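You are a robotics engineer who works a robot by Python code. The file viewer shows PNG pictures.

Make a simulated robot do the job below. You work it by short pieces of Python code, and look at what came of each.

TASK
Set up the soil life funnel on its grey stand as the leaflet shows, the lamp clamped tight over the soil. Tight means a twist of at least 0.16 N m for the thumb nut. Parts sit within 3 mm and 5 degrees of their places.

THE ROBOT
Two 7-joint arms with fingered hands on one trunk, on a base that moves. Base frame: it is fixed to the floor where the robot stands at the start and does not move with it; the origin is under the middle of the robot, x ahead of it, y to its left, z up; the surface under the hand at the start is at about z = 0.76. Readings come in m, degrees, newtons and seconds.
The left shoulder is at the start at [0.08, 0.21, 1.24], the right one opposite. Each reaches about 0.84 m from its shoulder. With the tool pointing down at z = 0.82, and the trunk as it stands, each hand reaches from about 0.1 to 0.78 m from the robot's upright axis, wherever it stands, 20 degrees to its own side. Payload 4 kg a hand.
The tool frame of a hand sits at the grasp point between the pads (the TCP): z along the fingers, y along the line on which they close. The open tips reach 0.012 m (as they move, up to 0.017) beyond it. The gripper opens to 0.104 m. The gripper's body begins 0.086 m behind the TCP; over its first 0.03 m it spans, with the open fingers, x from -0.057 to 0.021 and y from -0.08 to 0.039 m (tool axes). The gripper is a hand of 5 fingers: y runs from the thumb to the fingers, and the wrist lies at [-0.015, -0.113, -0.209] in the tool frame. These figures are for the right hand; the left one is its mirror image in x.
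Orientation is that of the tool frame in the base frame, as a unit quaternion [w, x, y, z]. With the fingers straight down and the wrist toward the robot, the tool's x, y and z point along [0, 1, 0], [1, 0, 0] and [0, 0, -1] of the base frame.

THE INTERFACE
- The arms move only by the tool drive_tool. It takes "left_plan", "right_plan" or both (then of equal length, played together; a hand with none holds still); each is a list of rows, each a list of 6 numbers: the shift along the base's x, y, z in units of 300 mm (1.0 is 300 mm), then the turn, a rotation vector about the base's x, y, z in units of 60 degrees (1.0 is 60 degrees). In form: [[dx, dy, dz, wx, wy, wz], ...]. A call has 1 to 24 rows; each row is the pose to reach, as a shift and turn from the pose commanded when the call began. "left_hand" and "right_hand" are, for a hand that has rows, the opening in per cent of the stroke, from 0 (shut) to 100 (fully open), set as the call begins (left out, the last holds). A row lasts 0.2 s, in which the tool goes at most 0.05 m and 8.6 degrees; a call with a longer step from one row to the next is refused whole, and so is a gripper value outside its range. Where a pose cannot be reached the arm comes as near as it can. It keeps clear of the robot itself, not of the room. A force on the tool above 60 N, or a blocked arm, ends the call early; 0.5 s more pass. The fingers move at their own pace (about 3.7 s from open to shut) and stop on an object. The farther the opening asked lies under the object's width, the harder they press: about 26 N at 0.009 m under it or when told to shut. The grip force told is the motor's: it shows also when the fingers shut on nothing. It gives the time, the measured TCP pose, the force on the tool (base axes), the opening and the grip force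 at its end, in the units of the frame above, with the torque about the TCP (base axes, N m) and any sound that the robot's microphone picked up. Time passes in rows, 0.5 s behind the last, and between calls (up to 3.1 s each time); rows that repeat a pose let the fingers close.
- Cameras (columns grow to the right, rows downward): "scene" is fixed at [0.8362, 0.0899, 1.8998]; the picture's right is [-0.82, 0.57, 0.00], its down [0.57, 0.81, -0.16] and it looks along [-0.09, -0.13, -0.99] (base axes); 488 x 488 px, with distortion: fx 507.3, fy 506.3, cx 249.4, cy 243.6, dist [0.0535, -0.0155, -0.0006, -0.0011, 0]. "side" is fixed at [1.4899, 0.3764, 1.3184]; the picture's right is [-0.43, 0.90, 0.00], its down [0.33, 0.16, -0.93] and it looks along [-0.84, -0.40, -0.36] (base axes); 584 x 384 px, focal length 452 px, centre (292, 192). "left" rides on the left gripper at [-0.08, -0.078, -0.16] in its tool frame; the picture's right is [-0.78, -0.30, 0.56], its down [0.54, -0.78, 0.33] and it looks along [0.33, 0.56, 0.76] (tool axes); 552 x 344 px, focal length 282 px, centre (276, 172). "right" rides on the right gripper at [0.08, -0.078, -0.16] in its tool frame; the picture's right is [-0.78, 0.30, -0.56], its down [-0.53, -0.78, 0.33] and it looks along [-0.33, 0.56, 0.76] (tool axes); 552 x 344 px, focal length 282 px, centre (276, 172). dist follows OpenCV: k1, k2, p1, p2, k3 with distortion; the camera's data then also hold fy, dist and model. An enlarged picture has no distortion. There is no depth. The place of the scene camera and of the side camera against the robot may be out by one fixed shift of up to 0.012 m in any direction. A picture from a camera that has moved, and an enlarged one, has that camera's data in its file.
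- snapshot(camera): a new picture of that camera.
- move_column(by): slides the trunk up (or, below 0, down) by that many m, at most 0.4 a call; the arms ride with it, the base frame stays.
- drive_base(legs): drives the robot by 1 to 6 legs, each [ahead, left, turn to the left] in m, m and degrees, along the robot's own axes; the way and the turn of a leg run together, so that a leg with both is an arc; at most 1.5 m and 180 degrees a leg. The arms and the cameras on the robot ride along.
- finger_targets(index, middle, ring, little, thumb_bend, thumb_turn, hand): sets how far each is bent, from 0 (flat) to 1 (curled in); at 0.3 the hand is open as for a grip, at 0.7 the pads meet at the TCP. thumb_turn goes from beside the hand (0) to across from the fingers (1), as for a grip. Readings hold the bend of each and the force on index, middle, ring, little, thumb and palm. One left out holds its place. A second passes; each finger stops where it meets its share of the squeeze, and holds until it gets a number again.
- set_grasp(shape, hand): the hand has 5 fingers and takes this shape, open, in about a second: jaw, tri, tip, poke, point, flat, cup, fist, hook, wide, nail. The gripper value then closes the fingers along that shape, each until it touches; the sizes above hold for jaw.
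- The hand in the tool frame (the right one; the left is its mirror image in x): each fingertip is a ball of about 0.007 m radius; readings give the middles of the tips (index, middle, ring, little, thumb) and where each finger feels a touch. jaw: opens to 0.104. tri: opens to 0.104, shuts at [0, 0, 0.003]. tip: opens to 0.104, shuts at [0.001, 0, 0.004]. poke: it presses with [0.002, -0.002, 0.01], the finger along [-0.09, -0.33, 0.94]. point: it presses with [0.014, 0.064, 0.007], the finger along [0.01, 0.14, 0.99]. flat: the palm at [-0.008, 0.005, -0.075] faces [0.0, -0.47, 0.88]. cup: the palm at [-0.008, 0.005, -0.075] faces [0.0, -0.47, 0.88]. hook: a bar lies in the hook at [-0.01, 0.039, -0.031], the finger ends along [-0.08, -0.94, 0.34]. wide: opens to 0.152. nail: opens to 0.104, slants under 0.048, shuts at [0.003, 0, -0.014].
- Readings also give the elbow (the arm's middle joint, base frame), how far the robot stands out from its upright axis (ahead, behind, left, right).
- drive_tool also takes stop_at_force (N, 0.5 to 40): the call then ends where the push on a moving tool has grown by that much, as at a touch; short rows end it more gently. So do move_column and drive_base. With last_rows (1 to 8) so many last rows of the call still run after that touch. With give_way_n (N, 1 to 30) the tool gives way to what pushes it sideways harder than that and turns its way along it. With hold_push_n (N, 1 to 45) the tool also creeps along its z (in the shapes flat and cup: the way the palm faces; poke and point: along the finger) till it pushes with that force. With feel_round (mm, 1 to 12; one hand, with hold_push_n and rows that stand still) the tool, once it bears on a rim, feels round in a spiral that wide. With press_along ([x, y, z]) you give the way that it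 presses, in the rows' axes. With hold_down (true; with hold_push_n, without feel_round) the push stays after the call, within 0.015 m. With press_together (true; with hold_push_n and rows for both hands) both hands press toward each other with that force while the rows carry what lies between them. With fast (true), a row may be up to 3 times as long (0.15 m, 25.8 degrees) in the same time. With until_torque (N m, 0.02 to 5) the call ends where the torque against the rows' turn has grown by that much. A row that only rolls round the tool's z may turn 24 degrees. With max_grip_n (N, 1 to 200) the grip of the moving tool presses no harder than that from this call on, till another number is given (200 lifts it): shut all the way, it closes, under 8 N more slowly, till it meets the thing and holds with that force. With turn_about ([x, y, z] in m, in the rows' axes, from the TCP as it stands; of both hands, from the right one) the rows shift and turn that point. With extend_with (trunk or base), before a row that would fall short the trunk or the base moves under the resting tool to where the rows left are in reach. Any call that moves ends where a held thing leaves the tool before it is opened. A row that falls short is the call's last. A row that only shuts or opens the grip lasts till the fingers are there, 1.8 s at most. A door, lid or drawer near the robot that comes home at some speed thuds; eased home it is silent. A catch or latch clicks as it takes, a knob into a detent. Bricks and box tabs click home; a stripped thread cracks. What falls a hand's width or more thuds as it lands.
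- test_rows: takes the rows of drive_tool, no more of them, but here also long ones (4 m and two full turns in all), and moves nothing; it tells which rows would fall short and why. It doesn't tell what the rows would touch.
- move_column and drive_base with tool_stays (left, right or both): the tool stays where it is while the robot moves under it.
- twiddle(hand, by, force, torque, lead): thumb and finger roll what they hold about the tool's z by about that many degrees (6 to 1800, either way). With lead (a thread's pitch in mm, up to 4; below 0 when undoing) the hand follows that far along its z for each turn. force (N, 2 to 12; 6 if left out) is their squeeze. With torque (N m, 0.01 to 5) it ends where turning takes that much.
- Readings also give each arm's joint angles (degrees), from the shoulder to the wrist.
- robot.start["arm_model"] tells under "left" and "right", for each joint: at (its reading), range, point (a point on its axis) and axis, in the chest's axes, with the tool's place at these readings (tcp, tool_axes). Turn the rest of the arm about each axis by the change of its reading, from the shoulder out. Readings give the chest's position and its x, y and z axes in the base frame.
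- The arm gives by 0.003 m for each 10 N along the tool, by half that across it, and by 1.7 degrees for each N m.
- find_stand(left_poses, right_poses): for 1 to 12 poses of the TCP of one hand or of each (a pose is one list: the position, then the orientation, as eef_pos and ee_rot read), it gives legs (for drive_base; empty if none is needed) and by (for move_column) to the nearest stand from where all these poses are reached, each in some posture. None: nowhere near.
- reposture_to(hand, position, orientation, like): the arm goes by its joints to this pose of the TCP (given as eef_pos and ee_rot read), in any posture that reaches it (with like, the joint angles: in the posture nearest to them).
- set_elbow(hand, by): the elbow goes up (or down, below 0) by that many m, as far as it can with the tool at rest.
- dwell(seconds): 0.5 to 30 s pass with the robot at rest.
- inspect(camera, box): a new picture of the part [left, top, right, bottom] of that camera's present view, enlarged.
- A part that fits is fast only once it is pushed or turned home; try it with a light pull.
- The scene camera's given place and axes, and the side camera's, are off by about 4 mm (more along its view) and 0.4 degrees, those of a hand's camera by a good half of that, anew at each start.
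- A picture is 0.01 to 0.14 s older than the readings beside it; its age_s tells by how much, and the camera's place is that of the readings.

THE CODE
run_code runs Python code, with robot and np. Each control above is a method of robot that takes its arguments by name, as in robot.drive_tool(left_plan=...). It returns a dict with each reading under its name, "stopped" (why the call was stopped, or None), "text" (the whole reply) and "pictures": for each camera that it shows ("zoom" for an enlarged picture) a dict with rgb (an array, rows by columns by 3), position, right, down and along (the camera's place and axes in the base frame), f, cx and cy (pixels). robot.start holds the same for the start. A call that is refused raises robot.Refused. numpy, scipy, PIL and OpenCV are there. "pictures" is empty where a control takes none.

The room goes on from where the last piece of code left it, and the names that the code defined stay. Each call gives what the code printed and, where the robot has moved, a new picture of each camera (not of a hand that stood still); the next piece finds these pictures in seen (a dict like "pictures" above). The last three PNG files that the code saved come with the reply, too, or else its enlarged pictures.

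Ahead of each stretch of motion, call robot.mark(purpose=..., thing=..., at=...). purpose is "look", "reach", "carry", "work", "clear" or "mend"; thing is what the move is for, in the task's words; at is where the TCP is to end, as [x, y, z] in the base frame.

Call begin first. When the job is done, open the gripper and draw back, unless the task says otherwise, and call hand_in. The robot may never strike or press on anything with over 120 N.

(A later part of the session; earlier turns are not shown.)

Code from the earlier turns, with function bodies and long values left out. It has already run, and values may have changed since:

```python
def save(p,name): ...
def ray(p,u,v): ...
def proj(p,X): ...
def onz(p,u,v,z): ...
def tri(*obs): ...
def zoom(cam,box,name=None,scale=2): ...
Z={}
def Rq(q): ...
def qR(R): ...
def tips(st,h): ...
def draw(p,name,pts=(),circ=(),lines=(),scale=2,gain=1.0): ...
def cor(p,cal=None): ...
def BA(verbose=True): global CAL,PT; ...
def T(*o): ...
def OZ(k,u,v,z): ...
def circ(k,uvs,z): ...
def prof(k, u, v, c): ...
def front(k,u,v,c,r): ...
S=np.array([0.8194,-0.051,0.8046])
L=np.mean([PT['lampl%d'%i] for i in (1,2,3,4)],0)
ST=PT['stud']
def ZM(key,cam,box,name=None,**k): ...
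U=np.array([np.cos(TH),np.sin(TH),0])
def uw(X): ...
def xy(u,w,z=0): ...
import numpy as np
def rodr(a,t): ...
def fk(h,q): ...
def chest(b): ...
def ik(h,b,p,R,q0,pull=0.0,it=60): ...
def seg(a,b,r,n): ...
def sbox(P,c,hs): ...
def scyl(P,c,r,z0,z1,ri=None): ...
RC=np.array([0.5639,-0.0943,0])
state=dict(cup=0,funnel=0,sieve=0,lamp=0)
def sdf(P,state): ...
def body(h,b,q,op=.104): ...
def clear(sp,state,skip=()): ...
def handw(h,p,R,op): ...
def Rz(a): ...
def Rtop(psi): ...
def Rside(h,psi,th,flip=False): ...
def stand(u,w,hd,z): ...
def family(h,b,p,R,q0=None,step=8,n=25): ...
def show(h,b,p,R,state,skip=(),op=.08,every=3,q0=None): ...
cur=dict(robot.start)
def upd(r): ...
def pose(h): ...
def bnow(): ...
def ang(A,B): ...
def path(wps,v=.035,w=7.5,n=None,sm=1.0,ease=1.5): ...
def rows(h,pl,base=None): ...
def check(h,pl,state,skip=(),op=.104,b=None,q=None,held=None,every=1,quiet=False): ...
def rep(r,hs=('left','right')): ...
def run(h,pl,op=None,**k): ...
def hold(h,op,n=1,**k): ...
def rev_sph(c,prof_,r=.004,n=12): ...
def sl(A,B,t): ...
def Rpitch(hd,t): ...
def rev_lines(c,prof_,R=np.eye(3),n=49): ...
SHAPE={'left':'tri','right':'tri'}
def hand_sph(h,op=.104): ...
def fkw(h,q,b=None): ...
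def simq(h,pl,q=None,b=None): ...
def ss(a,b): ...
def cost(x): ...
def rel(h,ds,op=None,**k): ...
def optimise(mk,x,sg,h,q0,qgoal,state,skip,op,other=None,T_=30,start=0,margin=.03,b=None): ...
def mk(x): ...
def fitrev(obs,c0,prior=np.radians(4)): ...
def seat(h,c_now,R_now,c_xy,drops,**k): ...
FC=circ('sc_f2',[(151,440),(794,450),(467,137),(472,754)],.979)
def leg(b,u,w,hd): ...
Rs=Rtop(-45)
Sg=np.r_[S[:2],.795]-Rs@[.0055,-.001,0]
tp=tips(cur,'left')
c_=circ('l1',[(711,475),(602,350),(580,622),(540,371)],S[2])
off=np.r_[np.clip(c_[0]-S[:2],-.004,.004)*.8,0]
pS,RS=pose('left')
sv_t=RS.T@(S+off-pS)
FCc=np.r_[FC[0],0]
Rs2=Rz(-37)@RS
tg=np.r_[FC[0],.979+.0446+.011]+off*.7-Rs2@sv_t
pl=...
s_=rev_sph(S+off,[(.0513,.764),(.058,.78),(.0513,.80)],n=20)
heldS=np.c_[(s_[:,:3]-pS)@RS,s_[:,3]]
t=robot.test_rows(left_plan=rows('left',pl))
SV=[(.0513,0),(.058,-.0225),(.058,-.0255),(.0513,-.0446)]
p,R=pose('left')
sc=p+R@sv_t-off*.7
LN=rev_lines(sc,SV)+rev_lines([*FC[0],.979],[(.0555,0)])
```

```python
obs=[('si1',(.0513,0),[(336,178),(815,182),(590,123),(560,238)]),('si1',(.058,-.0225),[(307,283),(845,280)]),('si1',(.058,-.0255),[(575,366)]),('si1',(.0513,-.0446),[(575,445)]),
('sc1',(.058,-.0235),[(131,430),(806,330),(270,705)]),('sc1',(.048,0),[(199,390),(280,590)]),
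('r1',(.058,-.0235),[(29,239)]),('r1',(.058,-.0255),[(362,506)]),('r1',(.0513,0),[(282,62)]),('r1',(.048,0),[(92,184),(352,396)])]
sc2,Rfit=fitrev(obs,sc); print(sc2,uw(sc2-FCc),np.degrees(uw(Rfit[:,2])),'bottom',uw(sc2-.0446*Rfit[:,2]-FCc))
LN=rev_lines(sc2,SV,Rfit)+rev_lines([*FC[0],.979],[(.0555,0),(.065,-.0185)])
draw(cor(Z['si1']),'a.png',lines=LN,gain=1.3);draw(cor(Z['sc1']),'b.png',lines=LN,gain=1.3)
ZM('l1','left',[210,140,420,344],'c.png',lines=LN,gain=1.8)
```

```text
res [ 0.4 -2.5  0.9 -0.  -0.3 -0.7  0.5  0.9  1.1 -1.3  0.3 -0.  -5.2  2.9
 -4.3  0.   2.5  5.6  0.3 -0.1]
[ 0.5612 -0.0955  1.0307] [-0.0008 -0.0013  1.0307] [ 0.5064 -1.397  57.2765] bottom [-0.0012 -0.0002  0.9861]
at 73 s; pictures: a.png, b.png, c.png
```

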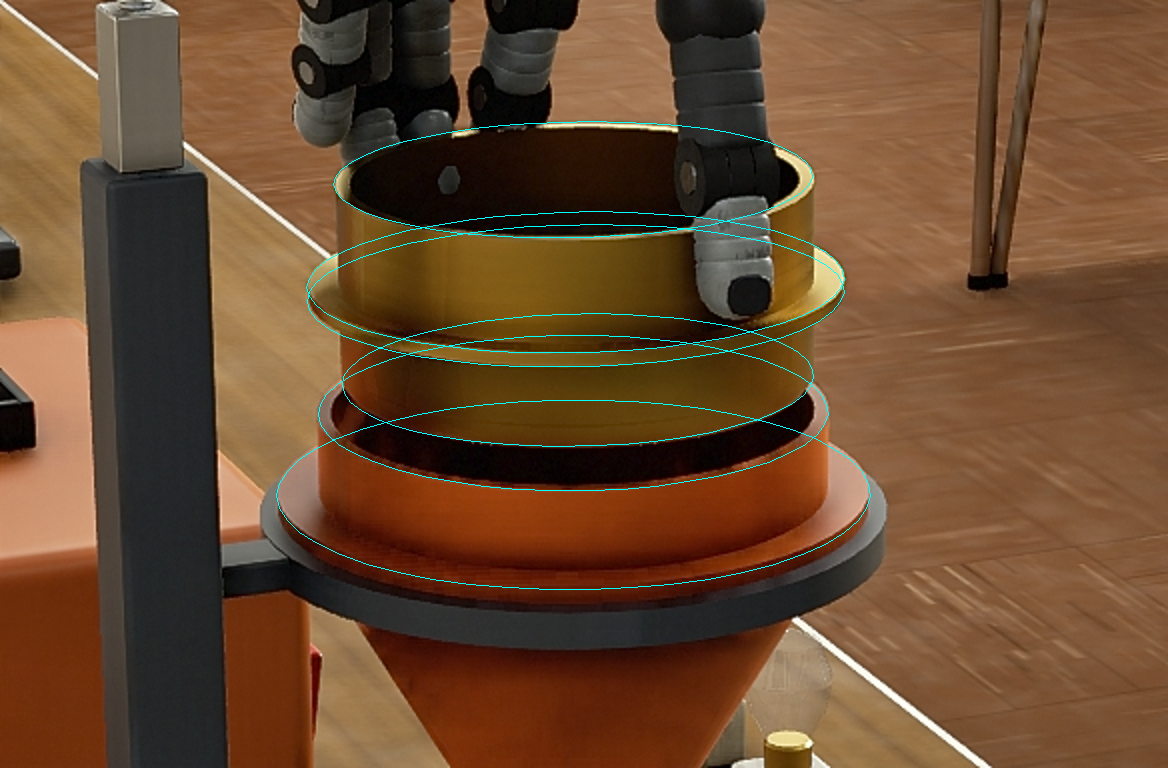

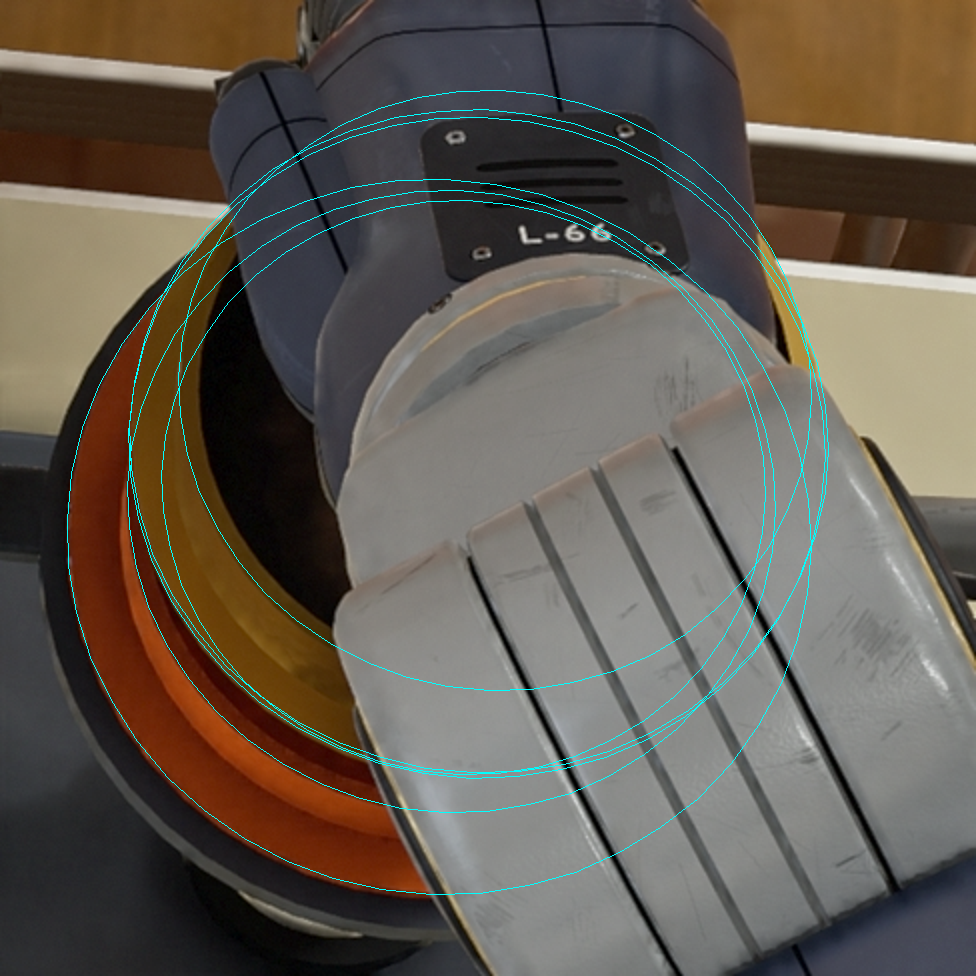

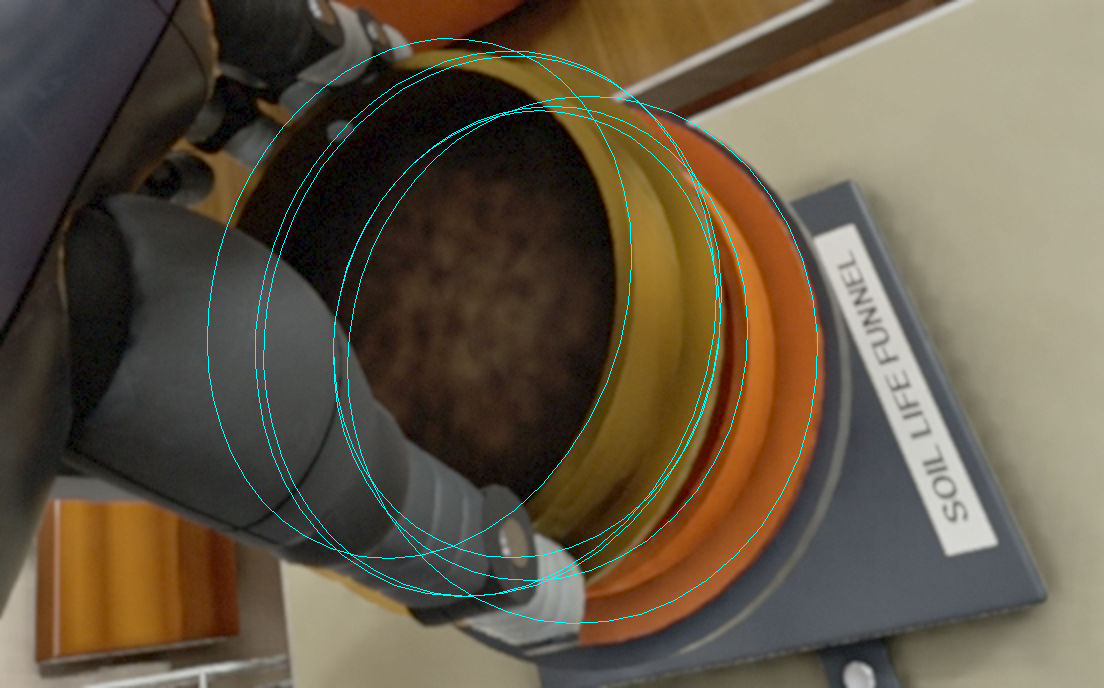

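```python
r=seat('left',sc2,Rfit,FCc,(.001,.004,.008,.012,.016,.020,.023,.025,.027,.0285,.03),stop_at_force=5)
LN=rev_lines([*FC[0],1.0045],SV[:3])
ZM('si1','side',[243,130,319,200],'c.png',lines=LN,gain=1.3)
```

```text
t 76.0 stopped stopped in row 11 (left hand): the force on the tool changed by as much as was asked; the commanded pose now lies on the row's line, as far along as the tool got chest [0.4331, 0.3079, 1.3885]
left [0.5623, -0.0921, 0.999] [0.016, 0.958, -0.286, 0.0] F [0.9, 0.1, -0.9] T [0.01, 0.04, -0.01] w 0.1006 15.4 [11.4, 5.3, 2.8, 0.1, 18.0, 0.1] q [-37.9, 29.5, -15.5, 74.6, 26.5, -68.7, -30.7] el [0.6611, 0.2903, 1.1166]
 moved mm [  2.6   1.8 -26.6]
at 76 s; pictures: scene, left, side, c.png
```

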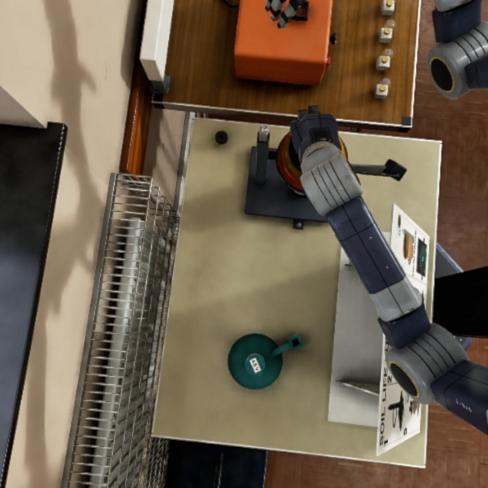

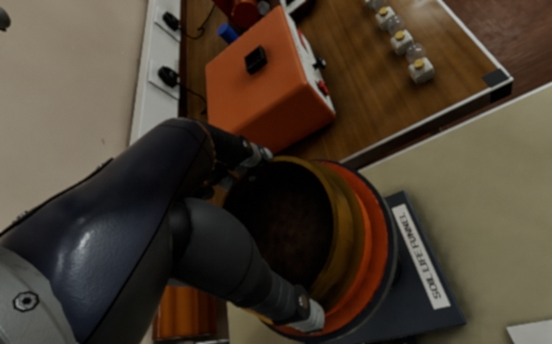

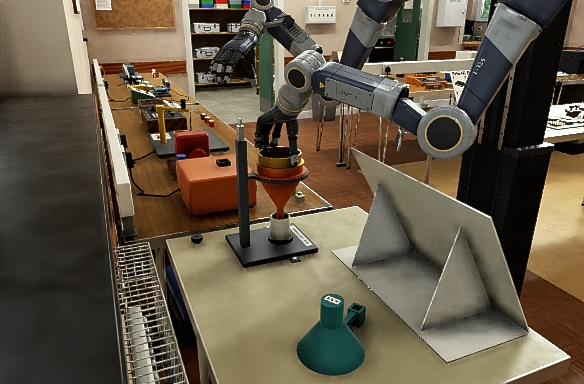

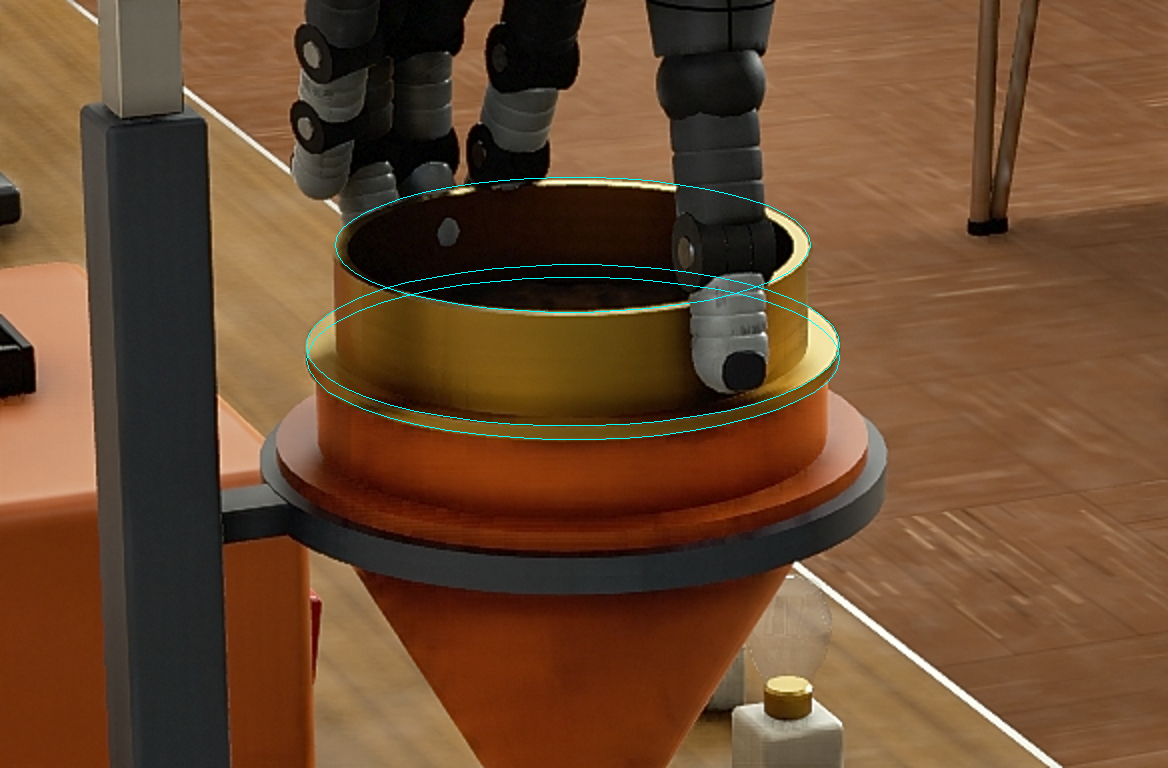

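```python
state['sieve']=1
pL,RL=pose('left')
for ps in (-140,-150,-160):
    print('=== ',ps)
    SHAPE['left']='wide'
    Rl=Rtop(ps); Lg=np.r_[L[:2],.846]
    pl=path([(pL,RL),(pL+[0,0,.055],RL),(xy(.51,.48,1.03),sl(RL,Rl,.35)),(Lg+[0,0,.11],Rl),(Lg+[0,0,.045],Rl)],v=.04)
    q=check('left',pl,state,['sieve','funnel'],op=.125,every=4)
    SHAPE['left']='tri'
    q=check('left',[(Lg,Rl)],state,['lamp'],op=.06,q=q)
    Rl2=Rtop(ps+148.4); Lp=np.r_[RC[:2],.846+.2836]
    pl=path([(Lg,Rl),(Lg+[0,0,.07],Rl),(xy(.55,.58,1.12),Rtop(ps+80)),(xy(.49,.40,1.2),Rtop(ps+140)),(Lp+[0,0,.065],Rl2)],v=.04,w=8.4)
    q=check('left',pl,state,['lamp'],op=.04,q=q,every=3)
    q=check('left',[(Lp,Rl2)],state,['lamp'],op=.04,q=q)
```

```text
===  -140
0 [ 0.562 -0.092  1.014] [-38  30 -15  76  27 -71 -30]  (0.027, 'post') (0.039, 'leaf') 
4 [ 0.654 -0.014  1.038] [-22  26 -12  88  38 -91 -54]  (0.04, 'post') (0.032, 'leaf') 
8 [0.77  0.079 1.001] [  -3   26   -9   79   43 -111  -93]  (0.123, 'leaf') (0.029, 'leaf') 
12 [0.876 0.162 0.937] [  24   38  -40   56   52 -111 -127]  (0.082, 'lamp') (0.056, 'leaf') 
14 [0.878 0.164 0.891] [  22   38  -41   46   51 -104 -133]  (0.049, 'lamp') (0.057, 'leaf') 
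rows 15 worst (0.022, 'post') elbow [0.798 0.372 1.144]
0 [0.878 0.164 0.846] [  18   39  -41   34   52  -96 -139]  (0.073, 'table') (0.062, 'leaf') 
rows 1 worst (0.062, 'leaf') elbow [0.8   0.358 1.148]
0 [0.878 0.164 0.861] [  20   39  -41   39   51  -99 -137]  (0.089, 'table') (0.06, 'leaf') 
3 [0.864 0.149 0.949] [  25   34  -37   63   53 -109 -114]  (0.155, 'leaf') (0.046, 'leaf') 
6 [0.84  0.121 1.011] [  24   29  -31   82   53 -107  -85]  (0.174, 'leaf') (0.036, 'leaf') 
9 [0.815 0.094 1.072] [  20   26  -28   99   48 -102  -54]  (0.192, 'leaf') (0.034, 'leaf') 
12 [0.781 0.064 1.127] [  12   27  -29  112   34 -100  -20]  (0.196, 'leaf') (0.031, 'leaf') 
15 [0.715 0.026 1.159] [  -6   33  -35  116   11 -106   19]  (0.165, 'post') (0.041, 'leaf') 
18 [ 0.649 -0.013  1.191] [ -62   40    6  104  -34 -113   27]  (0.135, 'post') (0.075, 'leaf') 
21 [ 0.574 -0.083  1.195] [ -73   54    9   77  -46 -110   49]  (0.105, 'post') (0.127, 'leaf') 
22 [ 0.564 -0.094  1.195] [ -73   56    9   72  -46 -109   53]  (0.104, 'post') (0.135, 'leaf') 
rows 23 worst (0.031, 'leaf') elbow [0.528 0.2   1.205]
0 [ 0.564 -0.094  1.13 ] [ -74   49   10   71  -44 -103   58]  (0.057, 'post') (0.114, 'leaf') 
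rows 1 worst (0.057, 'post') elbow [0.536 0.225 1.175]
===  -150
0 [ 0.562 -0.092  1.014] [-38  30 -15  76  27 -71 -30]  (0.027, 'post') (0.04, 'leaf') 
4 [ 0.654 -0.014  1.038] [-22  26 -12  87  39 -92 -56]  (0.041, 'post') (0.032, 'leaf') 
8 [0.77  0.079 1.001] [  -3   28  -11   76   44 -113  -97]  (0.119, 'leaf') (0.031, 'leaf') 
12 [0.876 0.162 0.937] [  24   42  -49   53   57 -111 -133]  (0.082, 'lamp') (0.073, 'leaf') 
14 [0.878 0.164 0.891] [  22   42  -50   43   56 -104 -139]  (0.049, 'lamp') (0.073, 'leaf') 
rows 15 worst (0.023, 'post') elbow [0.815 0.367 1.157]
0 [0.878 0.164 0.846] [  16   43  -50   31   57  -96 -145]  (0.073, 'table') (0.079, 'leaf') 
rows 1 worst (0.073, 'table') elbow [0.813 0.349 1.161]
0 [0.878 0.164 0.861] [  18   42  -50   36   56  -99 -143]  (0.089, 'table') (0.076, 'leaf') 
3 [0.864 0.149 0.949] [  26   39  -46   59   58 -109 -120]  (0.148, 'leaf') (0.061, 'leaf') 
6 [0.84  0.121 1.011] [  27   34  -39   77   59 -108  -90]  (0.167, 'leaf') (0.045, 'leaf') 
9 [0.815 0.094 1.072] [  25   30  -35   94   56 -103  -60]  (0.192, 'leaf') (0.038, 'leaf') 
12 [0.781 0.064 1.127] [  17   31  -35  108   44 -100  -26]  (0.199, 'leaf') (0.037, 'leaf') 
15 [0.715 0.026 1.159] [   1   35  -40  115   22 -102   13]  (0.163, 'post') (0.047, 'leaf') 
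18 [ 0.649 -0.013  1.191] [ -11   58  -59  107   22 -113   62]  (0.133, 'post') (0.16, 'leaf') 
21 [ 0.574 -0.083  1.195] [ -29   74  -66   81   30 -112   86]  (0.105, 'post') (0.232, 'leaf') 
22 [ 0.564 -0.094  1.195] [ -32   74  -66   77   29 -111   87]  (0.104, 'post') (0.234, 'leaf') 
rows 23 worst (0.037, 'leaf') elbow [0.729 0.146 1.301]
0 [ 0.564 -0.094  1.13 ] [ -31   67  -71   76   25 -105   90]  (0.057, 'post') (0.201, 'leaf') 
rows 1 worst (0.057, 'post') elbow [0.731 0.16  1.268]
===  -160
0 [ 0.562 -0.092  1.014] [-38  30 -15  76  27 -71 -30]  (0.027, 'post') (0.039, 'leaf') 
4 [ 0.652 -0.016  1.038] [-22  27 -12  85  40 -93 -58]  (0.04, 'post') (0.032, 'leaf') 
8 [0.759 0.071 1.005] [  -4   30  -13   75   45 -113  -97]  (0.113, 'leaf') (0.032, 'leaf') 
12 [0.859 0.149 0.963] [  24   45  -55   57   63 -113 -130]  (0.101, 'lamp') (0.086, 'leaf') 
15 [0.878 0.164 0.891] [  20   45  -59   41   60 -104 -145]  (0.049, 'lamp') (0.089, 'leaf') 
rows 16 worst (0.024, 'post') elbow [0.828 0.359 1.171]
0 [0.878 0.164 0.846] [  14   46  -58   28   61  -96 -152]  (0.073, 'table') (0.094, 'leaf') 
rows 1 worst (0.073, 'table') elbow [0.823 0.337 1.173]
0 [0.878 0.164 0.861] [  17   45  -59   33   61  -99 -149]  (0.089, 'table') (0.092, 'leaf') 
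3 [0.864 0.149 0.949] [  25   43  -54   56   63 -109 -126]  (0.142, 'leaf') (0.08, 'leaf') 
6 [0.84  0.121 1.011] [  28   39  -47   73   65 -108  -96]  (0.161, 'leaf') (0.061, 'leaf') 
9 [0.815 0.094 1.072] [  27   36  -41   89   63 -104  -66]  (0.188, 'leaf') (0.05, 'leaf') 
12 [0.781 0.064 1.127] [ 22  35 -40 104  53 -99 -33]  (0.203, 'leaf') (0.047, 'leaf') 
15 [0.715 0.026 1.159] [  7  37 -44 113  32 -99   6]  (0.162, 'post') (0.057, 'leaf') 
18 [ 0.649 -0.013  1.191] [ -15   48  -46  108   15 -111   42]  (0.131, 'post') (0.106, 'leaf') 
21 [ 0.574 -0.083  1.195] [ -32   63  -52   86   15 -111   67]  (0.104, 'post') (0.17, 'leaf') 
22 [ 0.564 -0.094  1.195] [ -35   64  -52   81   14 -110   68]  (0.103, 'post') (0.175, 'leaf') 
rows 23 worst (0.047, 'leaf') elbow [0.71  0.163 1.247]
0 [ 0.564 -0.094  1.13 ] [ -33   56  -56   81   10 -103   71]  (0.055, 'post') (0.139, 'leaf') 
rows 1 worst (0.055, 'post') elbow [0.713 0.186 1.214]
at 76 s; pictures: none, as the robot has not moved
```

```python
ps=-154; SHAPE['left']='wide'
Rl=Rtop(ps); Lg=np.r_[L[:2],.846]
pl=path([(pL,RL),(pL+[0,0,.055],RL),(xy(.51,.48,1.03),sl(RL,Rl,.25)),(xy(.545,.66,.945),sl(RL,Rl,.8)),(Lg+[0,0,.055],Rl)],v=.04)
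q=check('left',pl,state,['funnel'],op=.122,every=2)
t=robot.test_rows(left_plan=rows('left',pl+[(Lg,Rl)]));print(t['text']); assert t['text'].startswith('every')
robot.mark(purpose='clear',thing='soil sieve',at=[float(x) for x in pL+[0,0,.055]])
r=hold('left',80)
robot.mark(purpose='reach',thing='lamp',at=[float(x) for x in Lg])
r=run('left',pl)
upd(robot.set_grasp(shape='tri',hand='left')); SHAPE['left']='tri'
tp=tips(cur,'left'); LP=[(.02,0),(.0597,-.105)]
LN=rev_lines(L,LP)
ZM('si1','side',[275,245,395,340],'c.png',circ=[(x,.007) for x in tp],lines=LN,gain=1.3)
Z['l1']=dict(robot.snapshot(camera='left')['pictures']['left'],cam='left'); draw(cor(Z['l1']),'b.png',lines=LN,pts=[PT['lampl%d'%i] for i in(1,2,3,4)],circ=[(x,.007) for x in tp],gain=1.5)
ZM('sc2','scene',[250,108,362,210],'a.png',lines=rev_lines([RC[0],RC[1],1.0045],SV[:2]),gain=1.3)
```

```text
0 [ 0.562 -0.092  1.014] [-38  30 -15  76  27 -71 -30]  (0.008, 'sieve') (0.039, 'leaf') 
2 [ 0.595 -0.065  1.048] [-32  30 -14  84  31 -82 -36]  (0.022, 'post') (0.037, 'leaf') 
4 [ 0.652 -0.016  1.038] [-22  25 -12  88  37 -90 -52]  (0.027, 'sieve') (0.032, 'leaf') 
6 [0.71  0.031 1.023] [ -13   24   -9   87   42 -100  -70]  (0.063, 'sieve') (0.031, 'leaf') 
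8 [0.762 0.072 0.993] [  -4   26   -9   78   43 -109  -92]  (0.116, 'ring') (0.029, 'leaf') 
10 [0.814 0.113 0.963] [   8   31  -20   67   45 -113 -112]  (0.095, 'lamp') (0.034, 'leaf') 
12 [0.858 0.147 0.927] [  16   37  -32   54   45 -112 -132]  (0.065, 'lamp') (0.051, 'leaf') 
14 [0.878 0.164 0.901] [  16   39  -35   45   43 -110 -144]  (0.053, 'lamp') (0.062, 'leaf') 
rows 15 worst (0.008, 'sieve') elbow [0.796 0.351 1.147]
every row is in reach
left fingertips at the last pose, as now bent (base frame): [[0.824, 0.185, 0.842], [0.823, 0.168, 0.841], [0.821, 0.151, 0.845], [0.82, 0.136, 0.859], [0.934, 0.149, 0.843]]
t 77.5 stopped None chest [0.4319, 0.3082, 1.3893]
left [0.5617, -0.0918, 0.9982] [0.015, 0.958, -0.287, 0.001] F [0.6, -0.2, 0.1] T [-0.01, -0.03, -0.02] w 0.1174 0.1 [0.1, 0.0, 0.1, 0.0, 0.0, 0.0] q [-37.9, 29.4, -15.6, 74.6, 26.3, -68.8, -30.7] el [0.6611, 0.2903, 1.1166]
[[-0.006, 0.0674, -0.0016], [0.0117, 0.0675, -0.0015], [0.0278, 0.0679, -0.0051], [0.0425, 0.0593, -0.0203], [-0.0009, -0.0674, -0.0032]]
t 80.9 stopped None chest [0.4343, 0.3078, 1.3886]
left [0.8784, 0.1651, 0.8994] [-0.001, -0.608, 0.794, 0.002] F [0.1, -0.6, -0.9] T [0.01, -0.03, 0.01] w 0.1173 0.0 [0.0, 0.1, 0.0, 0.1, 0.1, 0.1] q [11.8, 37.3, -24.7, 45.8, 34.7, -112.3, -146.1] el [0.7807, 0.3459, 1.1384]
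 err mm [ 0.5  1.6 -1.6] deg 0.32
at 82 s; pictures: scene, left, side, c.png, b.png, a.png
```

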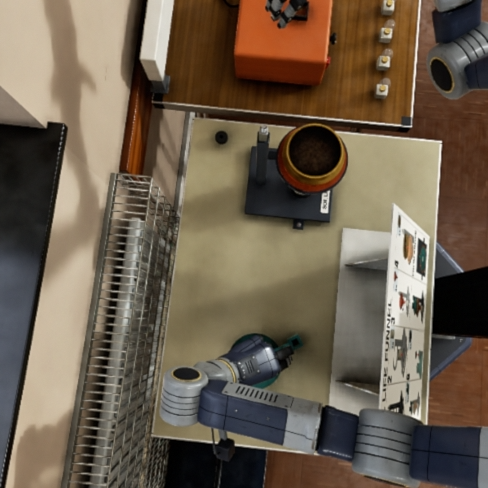

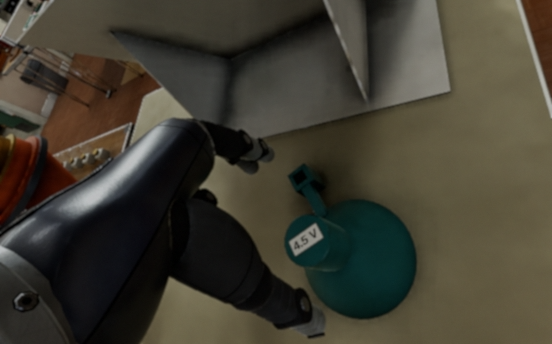

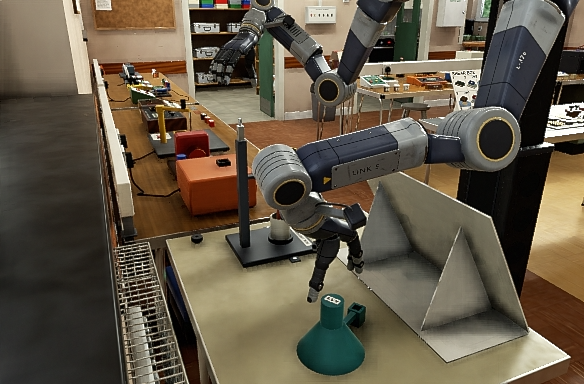

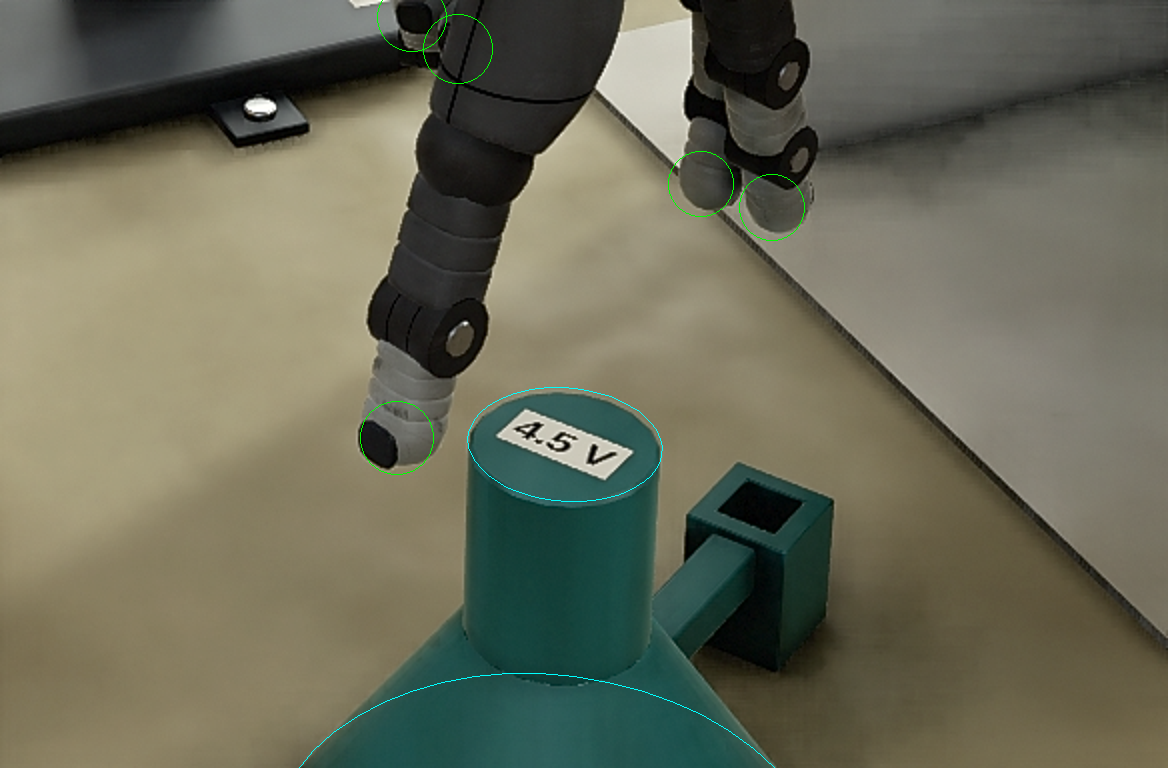

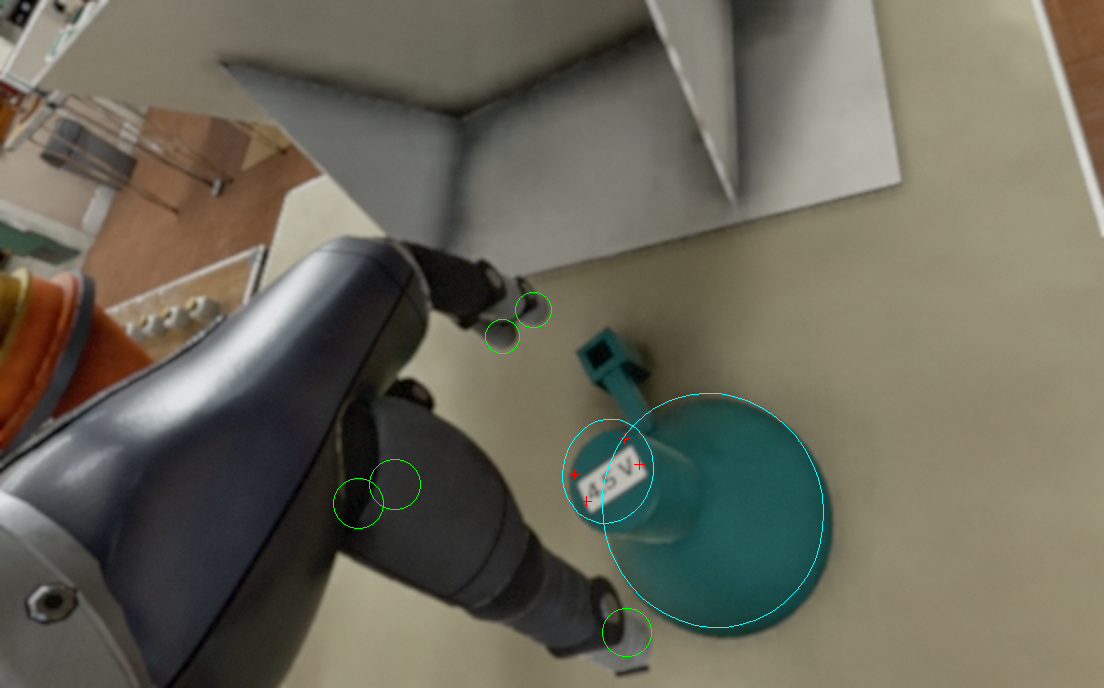

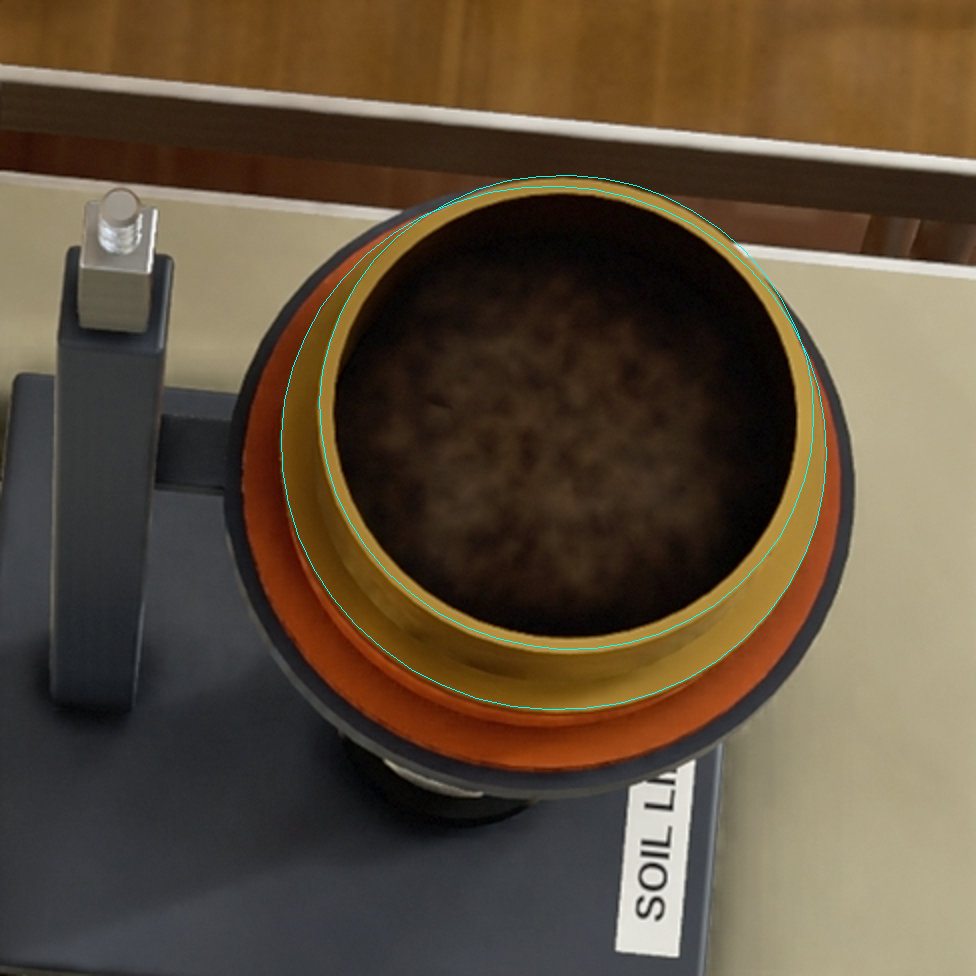

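```python
lc=np.mean([OZ('l1',u,v,L[2]) for u,v in[(576,483),(633,443),(647,471),(591,512)]],0); print(lc-L)
off=(lc-L)*.85
r=run('left',path([pose('left'),(Lg+off,Rl)],v=.014),op=55)
r=hold('left',0,n=2,max_grip_n=22); print(cur.get('left_touch'))
ZM('si1','side',[280,280,385,380],'c.png',lines=LN,gain=1.3)
```

```text
[ 0.0038 -0.0001  0.    ]
t 83.8 stopped None chest [0.4342, 0.3078, 1.3886]
left [0.8803, 0.1629, 0.8474] [0.002, -0.605, 0.797, -0.001] F [0.4, 0.5, 0.3] T [-0.03, 0.04, 0.02] w 0.0564 0.0 [0.0, 0.0, 0.1, 0.0, 0.0, 0.0] q [8.5, 40.3, -24.9, 30.5, 34.7, -101.1, -151.6] el [0.7884, 0.3301, 1.1485]
 err mm [-0.9 -0.5  1.4] deg 0.39
t 85.9 stopped None chest [0.4342, 0.3078, 1.3886]
left [0.8804, 0.163, 0.8473] [0.002, -0.605, 0.797, -0.002] F [1.0, -0.6, -0.8] T [-0.03, -0.01, 0.01] w 0.03 15.4 [7.9, 6.4, 0.0, 0.1, 14.1, 0.1] q [8.6, 40.2, -24.9, 30.6, 34.7, -101.1, -151.5] el [0.7884, 0.3301, 1.1485]
[[-0.0091, 0.0194, 0.0049], [0.0095, 0.0202, 0.0048], [0.0249, -0.0072, -0.0617], [0.036, -0.0078, -0.0674], [0.0002, -0.0273, 0.003]]
[[-0.007, 0.0165, 0.0038], [0.0066, 0.0153, 0.0039], None, None, [0.0021, -0.0224, 0.0032]]
at 86 s; pictures: scene, left, side, c.png
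```

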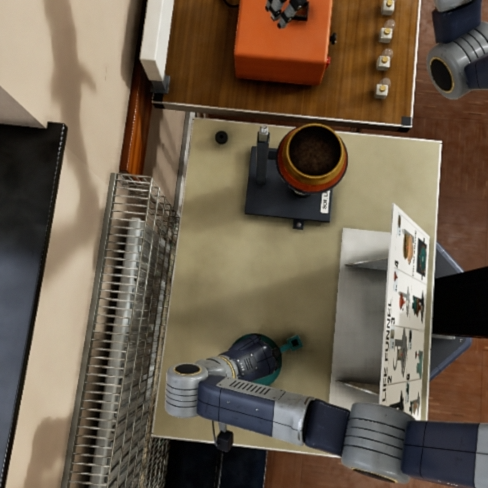

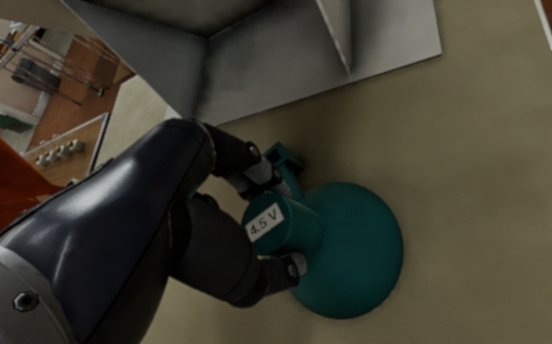

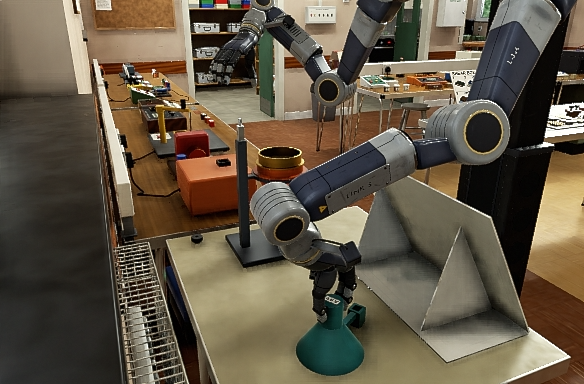

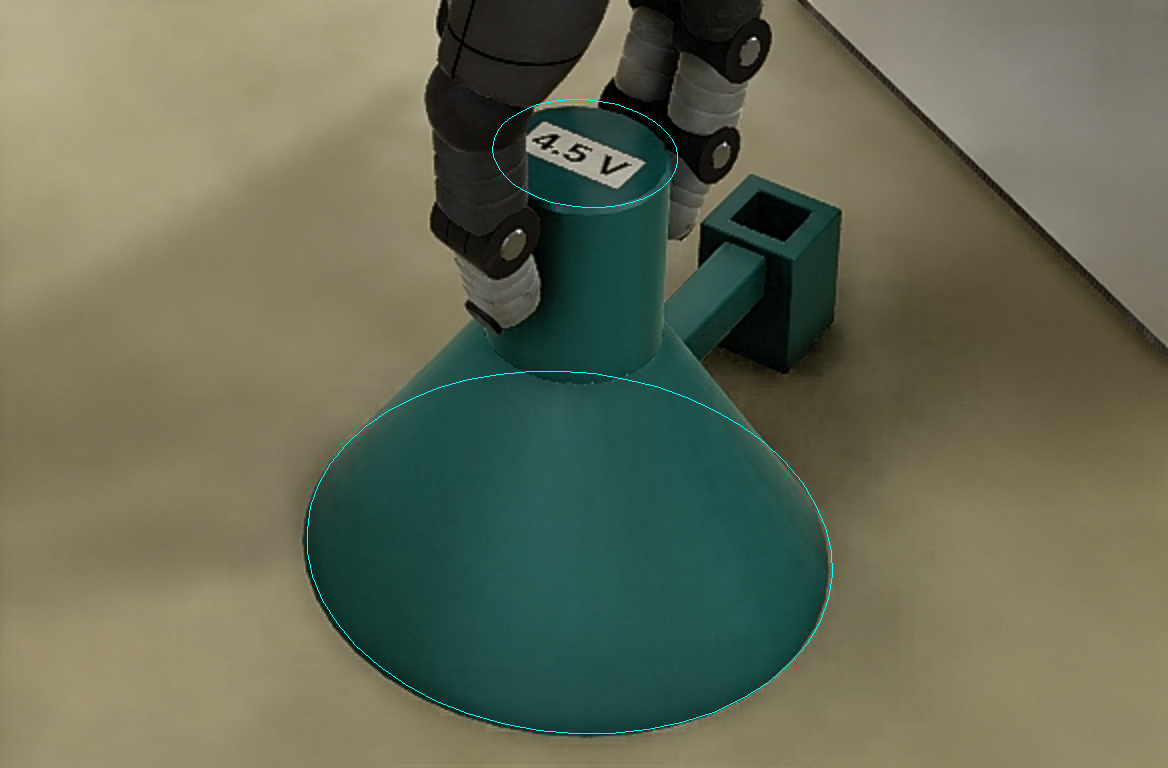

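```python
pG,RG=pose('left')
Lc=pG+RG@[0.0005,-.0035,0]; Lc[2]=L[2]-.001
adir=np.array([np.cos(np.radians(170.3)),np.sin(np.radians(170.3)),0])
sock=Lc+.095*adir; sock[2]=.7605
s_=np.r_[rev_sph(Lc,[(.06,.764),(.04,.79)],n=24),rev_sph(sock,[(.018,.764),(.018,.79)],n=8)]; heldL=np.c_[(s_[:,:3]-pG)@RG,s_[:,3]]
sock_t=RG.T@(sock-pG); Rl2=Rz(148.4)@RG
STc=np.array([ST[0],ST[1],0])
tg=STc+[0,0,1.105]+[.002,0,0]-Rl2@sock_t; print(tg)
dz=.07; b=list(bnow()); b[3]+=dz
p1=pG+[0,0,dz]
def mkl(p1,R1): return path([(p1,R1),(xy(.55,.60,1.11),Rz(75)@RG),(xy(.50,.42,1.2),Rz(135)@RG),(tg+[0,0,.015],Rl2),(tg,Rl2)],v=.04,w=8.2,sm=.7,ease=2)
pl=mkl(p1,RG)
q=check('left',pl,state,['lamp'],op=.035,b=b,held=heldL,every=2)
hsR,armR,_=body('right',b,cur['right_joint angles'],.13); oth=np.r_[hsR,armR]
print([round(ss(np.r_[np.c_[p+heldL[:,:3]@R.T,heldL[:,3]],handw('left',p,R,.035)],oth),3) for p,R in pl+[(tg-[0,0,.06],Rl2)]])
```

```text
[ 0.5686 -0.0969  1.1918]
0 [0.878 0.16  0.924] [   9   39  -24   33   35 -102 -149]  (0.134, 'leaf') (0.13, 'leaf') (0.077, 'table')
2 [0.865 0.147 0.958] [  11   34  -20   47   37 -106 -134]  (0.151, 'leaf') (0.114, 'leaf') (0.111, 'table')
4 [0.85  0.131 0.999] [  11   29  -15   62   40 -108 -115]  (0.162, 'leaf') (0.102, 'leaf') (0.134, 'leaf')
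6 [0.835 0.115 1.04 ] [   9   25  -11   75   42 -107  -96]  (0.178, 'leaf') (0.096, 'leaf') (0.14, 'leaf')
8 [0.82  0.099 1.081] [   6   22   -8   88   41 -104  -77]  (0.194, 'leaf') (0.095, 'leaf') (0.145, 'leaf')
10 [0.797 0.08  1.117] [   1   19   -8   99   37 -100  -55]  (0.201, 'leaf') (0.096, 'leaf') (0.137, 'leaf')
12 [0.755 0.052 1.141] [ -7  16 -11 108  26 -94 -31]  (0.192, 'post') (0.099, 'leaf') (0.126, 'leaf')
14 [0.714 0.025 1.165] [-18  18 -17 112  10 -93  -4]  (0.165, 'post') (0.097, 'leaf') (0.106, 'post')
16 [ 0.672 -0.002  1.189] [-29  26 -21 109  -5 -99  22]  (0.144, 'post') (0.099, 'leaf') (0.08, 'post')
18 [ 0.62  -0.047  1.203] [ -41   37  -24   96  -14 -105   43]  (0.119, 'post') (0.121, 'leaf') (0.039, 'post')
20 [ 0.574 -0.092  1.202] [ -50   46  -23   80  -16 -105   56]  (0.108, 'post') (0.15, 'leaf') (0.021, 'post')
21 [ 0.569 -0.097  1.192] [ -51   46  -23   78  -16 -103   58]  (0.099, 'post') (0.15, 'leaf') (0.01, 'post')
rows 22 worst (0.095, 'leaf') elbow [0.63  0.213 1.237]
[0.51, 0.502, 0.488, 0.472, 0.458, 0.442, 0.428, 0.415, 0.395, 0.378, 0.357, 0.33, 0.289, 0.249, 0.211, 0.175, 0.145, 0.119, 0.098, 0.089, 0.075, 0.07, 0.066]
at 86 s; pictures: none, as the robot has not moved
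```

```python
robot.mark(purpose='carry',thing='lamp',at=[float(x) for x in tg-[0,0,.061]])
r=upd(robot.move_column(by=dz)); rep(r); print(cur.get('left_touch'))
assert r['stopped'] is None and cur['left_finger forces'][4]>12
pl=mkl(*pose('left'))
t=robot.test_rows(left_plan=rows('left',pl));print(t['text']); assert t['text'].startswith('every')
r=run('left',pl); print(cur.get('left_touch'))
def sq(c,a,R=np.eye(3),z=0): return np.array(c)+np.array([[x*a/2,y*a/2,z] for x,y in[(1,1),(-1,1),(-1,-1),(1,-1),(1,1)]])@(R@Rz(-41.3)).T
p,R=pose('left'); so=p+R@sock_t-[.002,0,0]; print(so)
def lampLN(so,R=np.eye(3)): return [sq(so,.025,R),sq(so,.025,R,.0335),sq(so,.015,R,.0335)]+rev_lines(so-.095*R@U,[(.0597,0),(.0197,.1035)],R)
LN=lampLN(so)
ZM('si1','side',[215,60,315,135],'c.png',lines=LN,gain=1.5)
ZM('sc1','scene',[235,90,316,171],'a.png',lines=LN,gain=1.5)
Z['r1']=dict(robot.snapshot(camera='right')['pictures']['right'],cam='right'); draw(cor(Z['r1']),'b.png',lines=LN,gain=1.5)
```

```text
t 87.3 stopped None chest [0.436, 0.3088, 1.4583]
left [0.8798, 0.1622, 0.9163] [0.002, -0.605, 0.797, -0.001] F [-0.1, -0.3, -2.2] T [-0.07, -0.05, 0.01] w 0.0286 22.1 [11.6, 8.8, 0.0, 0.0, 21.0, 0.0] q [8.8, 40.2, -25.5, 30.7, 35.1, -101.1, -151.5] el [0.7886, 0.3284, 1.2196]
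right [0.4637, -0.2626, 1.2081] [0.061, 0.71, 0.698, 0.065] F [-0.5, -0.2, 0.1] T [0.02, 0.01, -0.01] w 0.1293 0.1 [0.0, 0.0, 0.1, 0.0, 0.0, 0.0] q [60.9, 33.8, -7.4, 93.6, 59.6, -115.4, -61.5] el [0.3215, -0.0481, 1.2005]
[[-0.0082, 0.0159, 0.0036], [0.0071, 0.0158, 0.0042], None, None, [0.0009, -0.0223, 0.0027]]
every row is in reach
left fingertips at the last pose, as now bent (base frame): [[0.576, -0.117, 1.188], [0.589, -0.105, 1.188], [0.585, -0.077, 1.257], [0.593, -0.068, 1.262], [0.552, -0.076, 1.189]]
t 92.9 stopped None chest [0.4322, 0.3077, 1.4581]
left [0.5685, -0.0959, 1.1944] [-0.004, 0.93, 0.366, -0.002] F [0.3, -0.1, -2.3] T [0.04, 0.02, 0.03] w 0.0283 22.0 [11.1, 9.1, 0.0, 0.0, 20.0, 0.0] q [-51.5, 45.8, -23.1, 78.3, -16.7, -104.0, 57.8] el [0.6307, 0.2151, 1.2347]
 err mm [-0.1  1.   2.6] deg 0.25
[[-0.0082, 0.0165, 0.0044], [0.0073, 0.0158, 0.0042], None, None, [0.0009, -0.0224, 0.0027]]
[ 0.6358 -0.1553  1.1073]
at 93 s; pictures: scene, right, left, side, c.png, a.png, b.png
```

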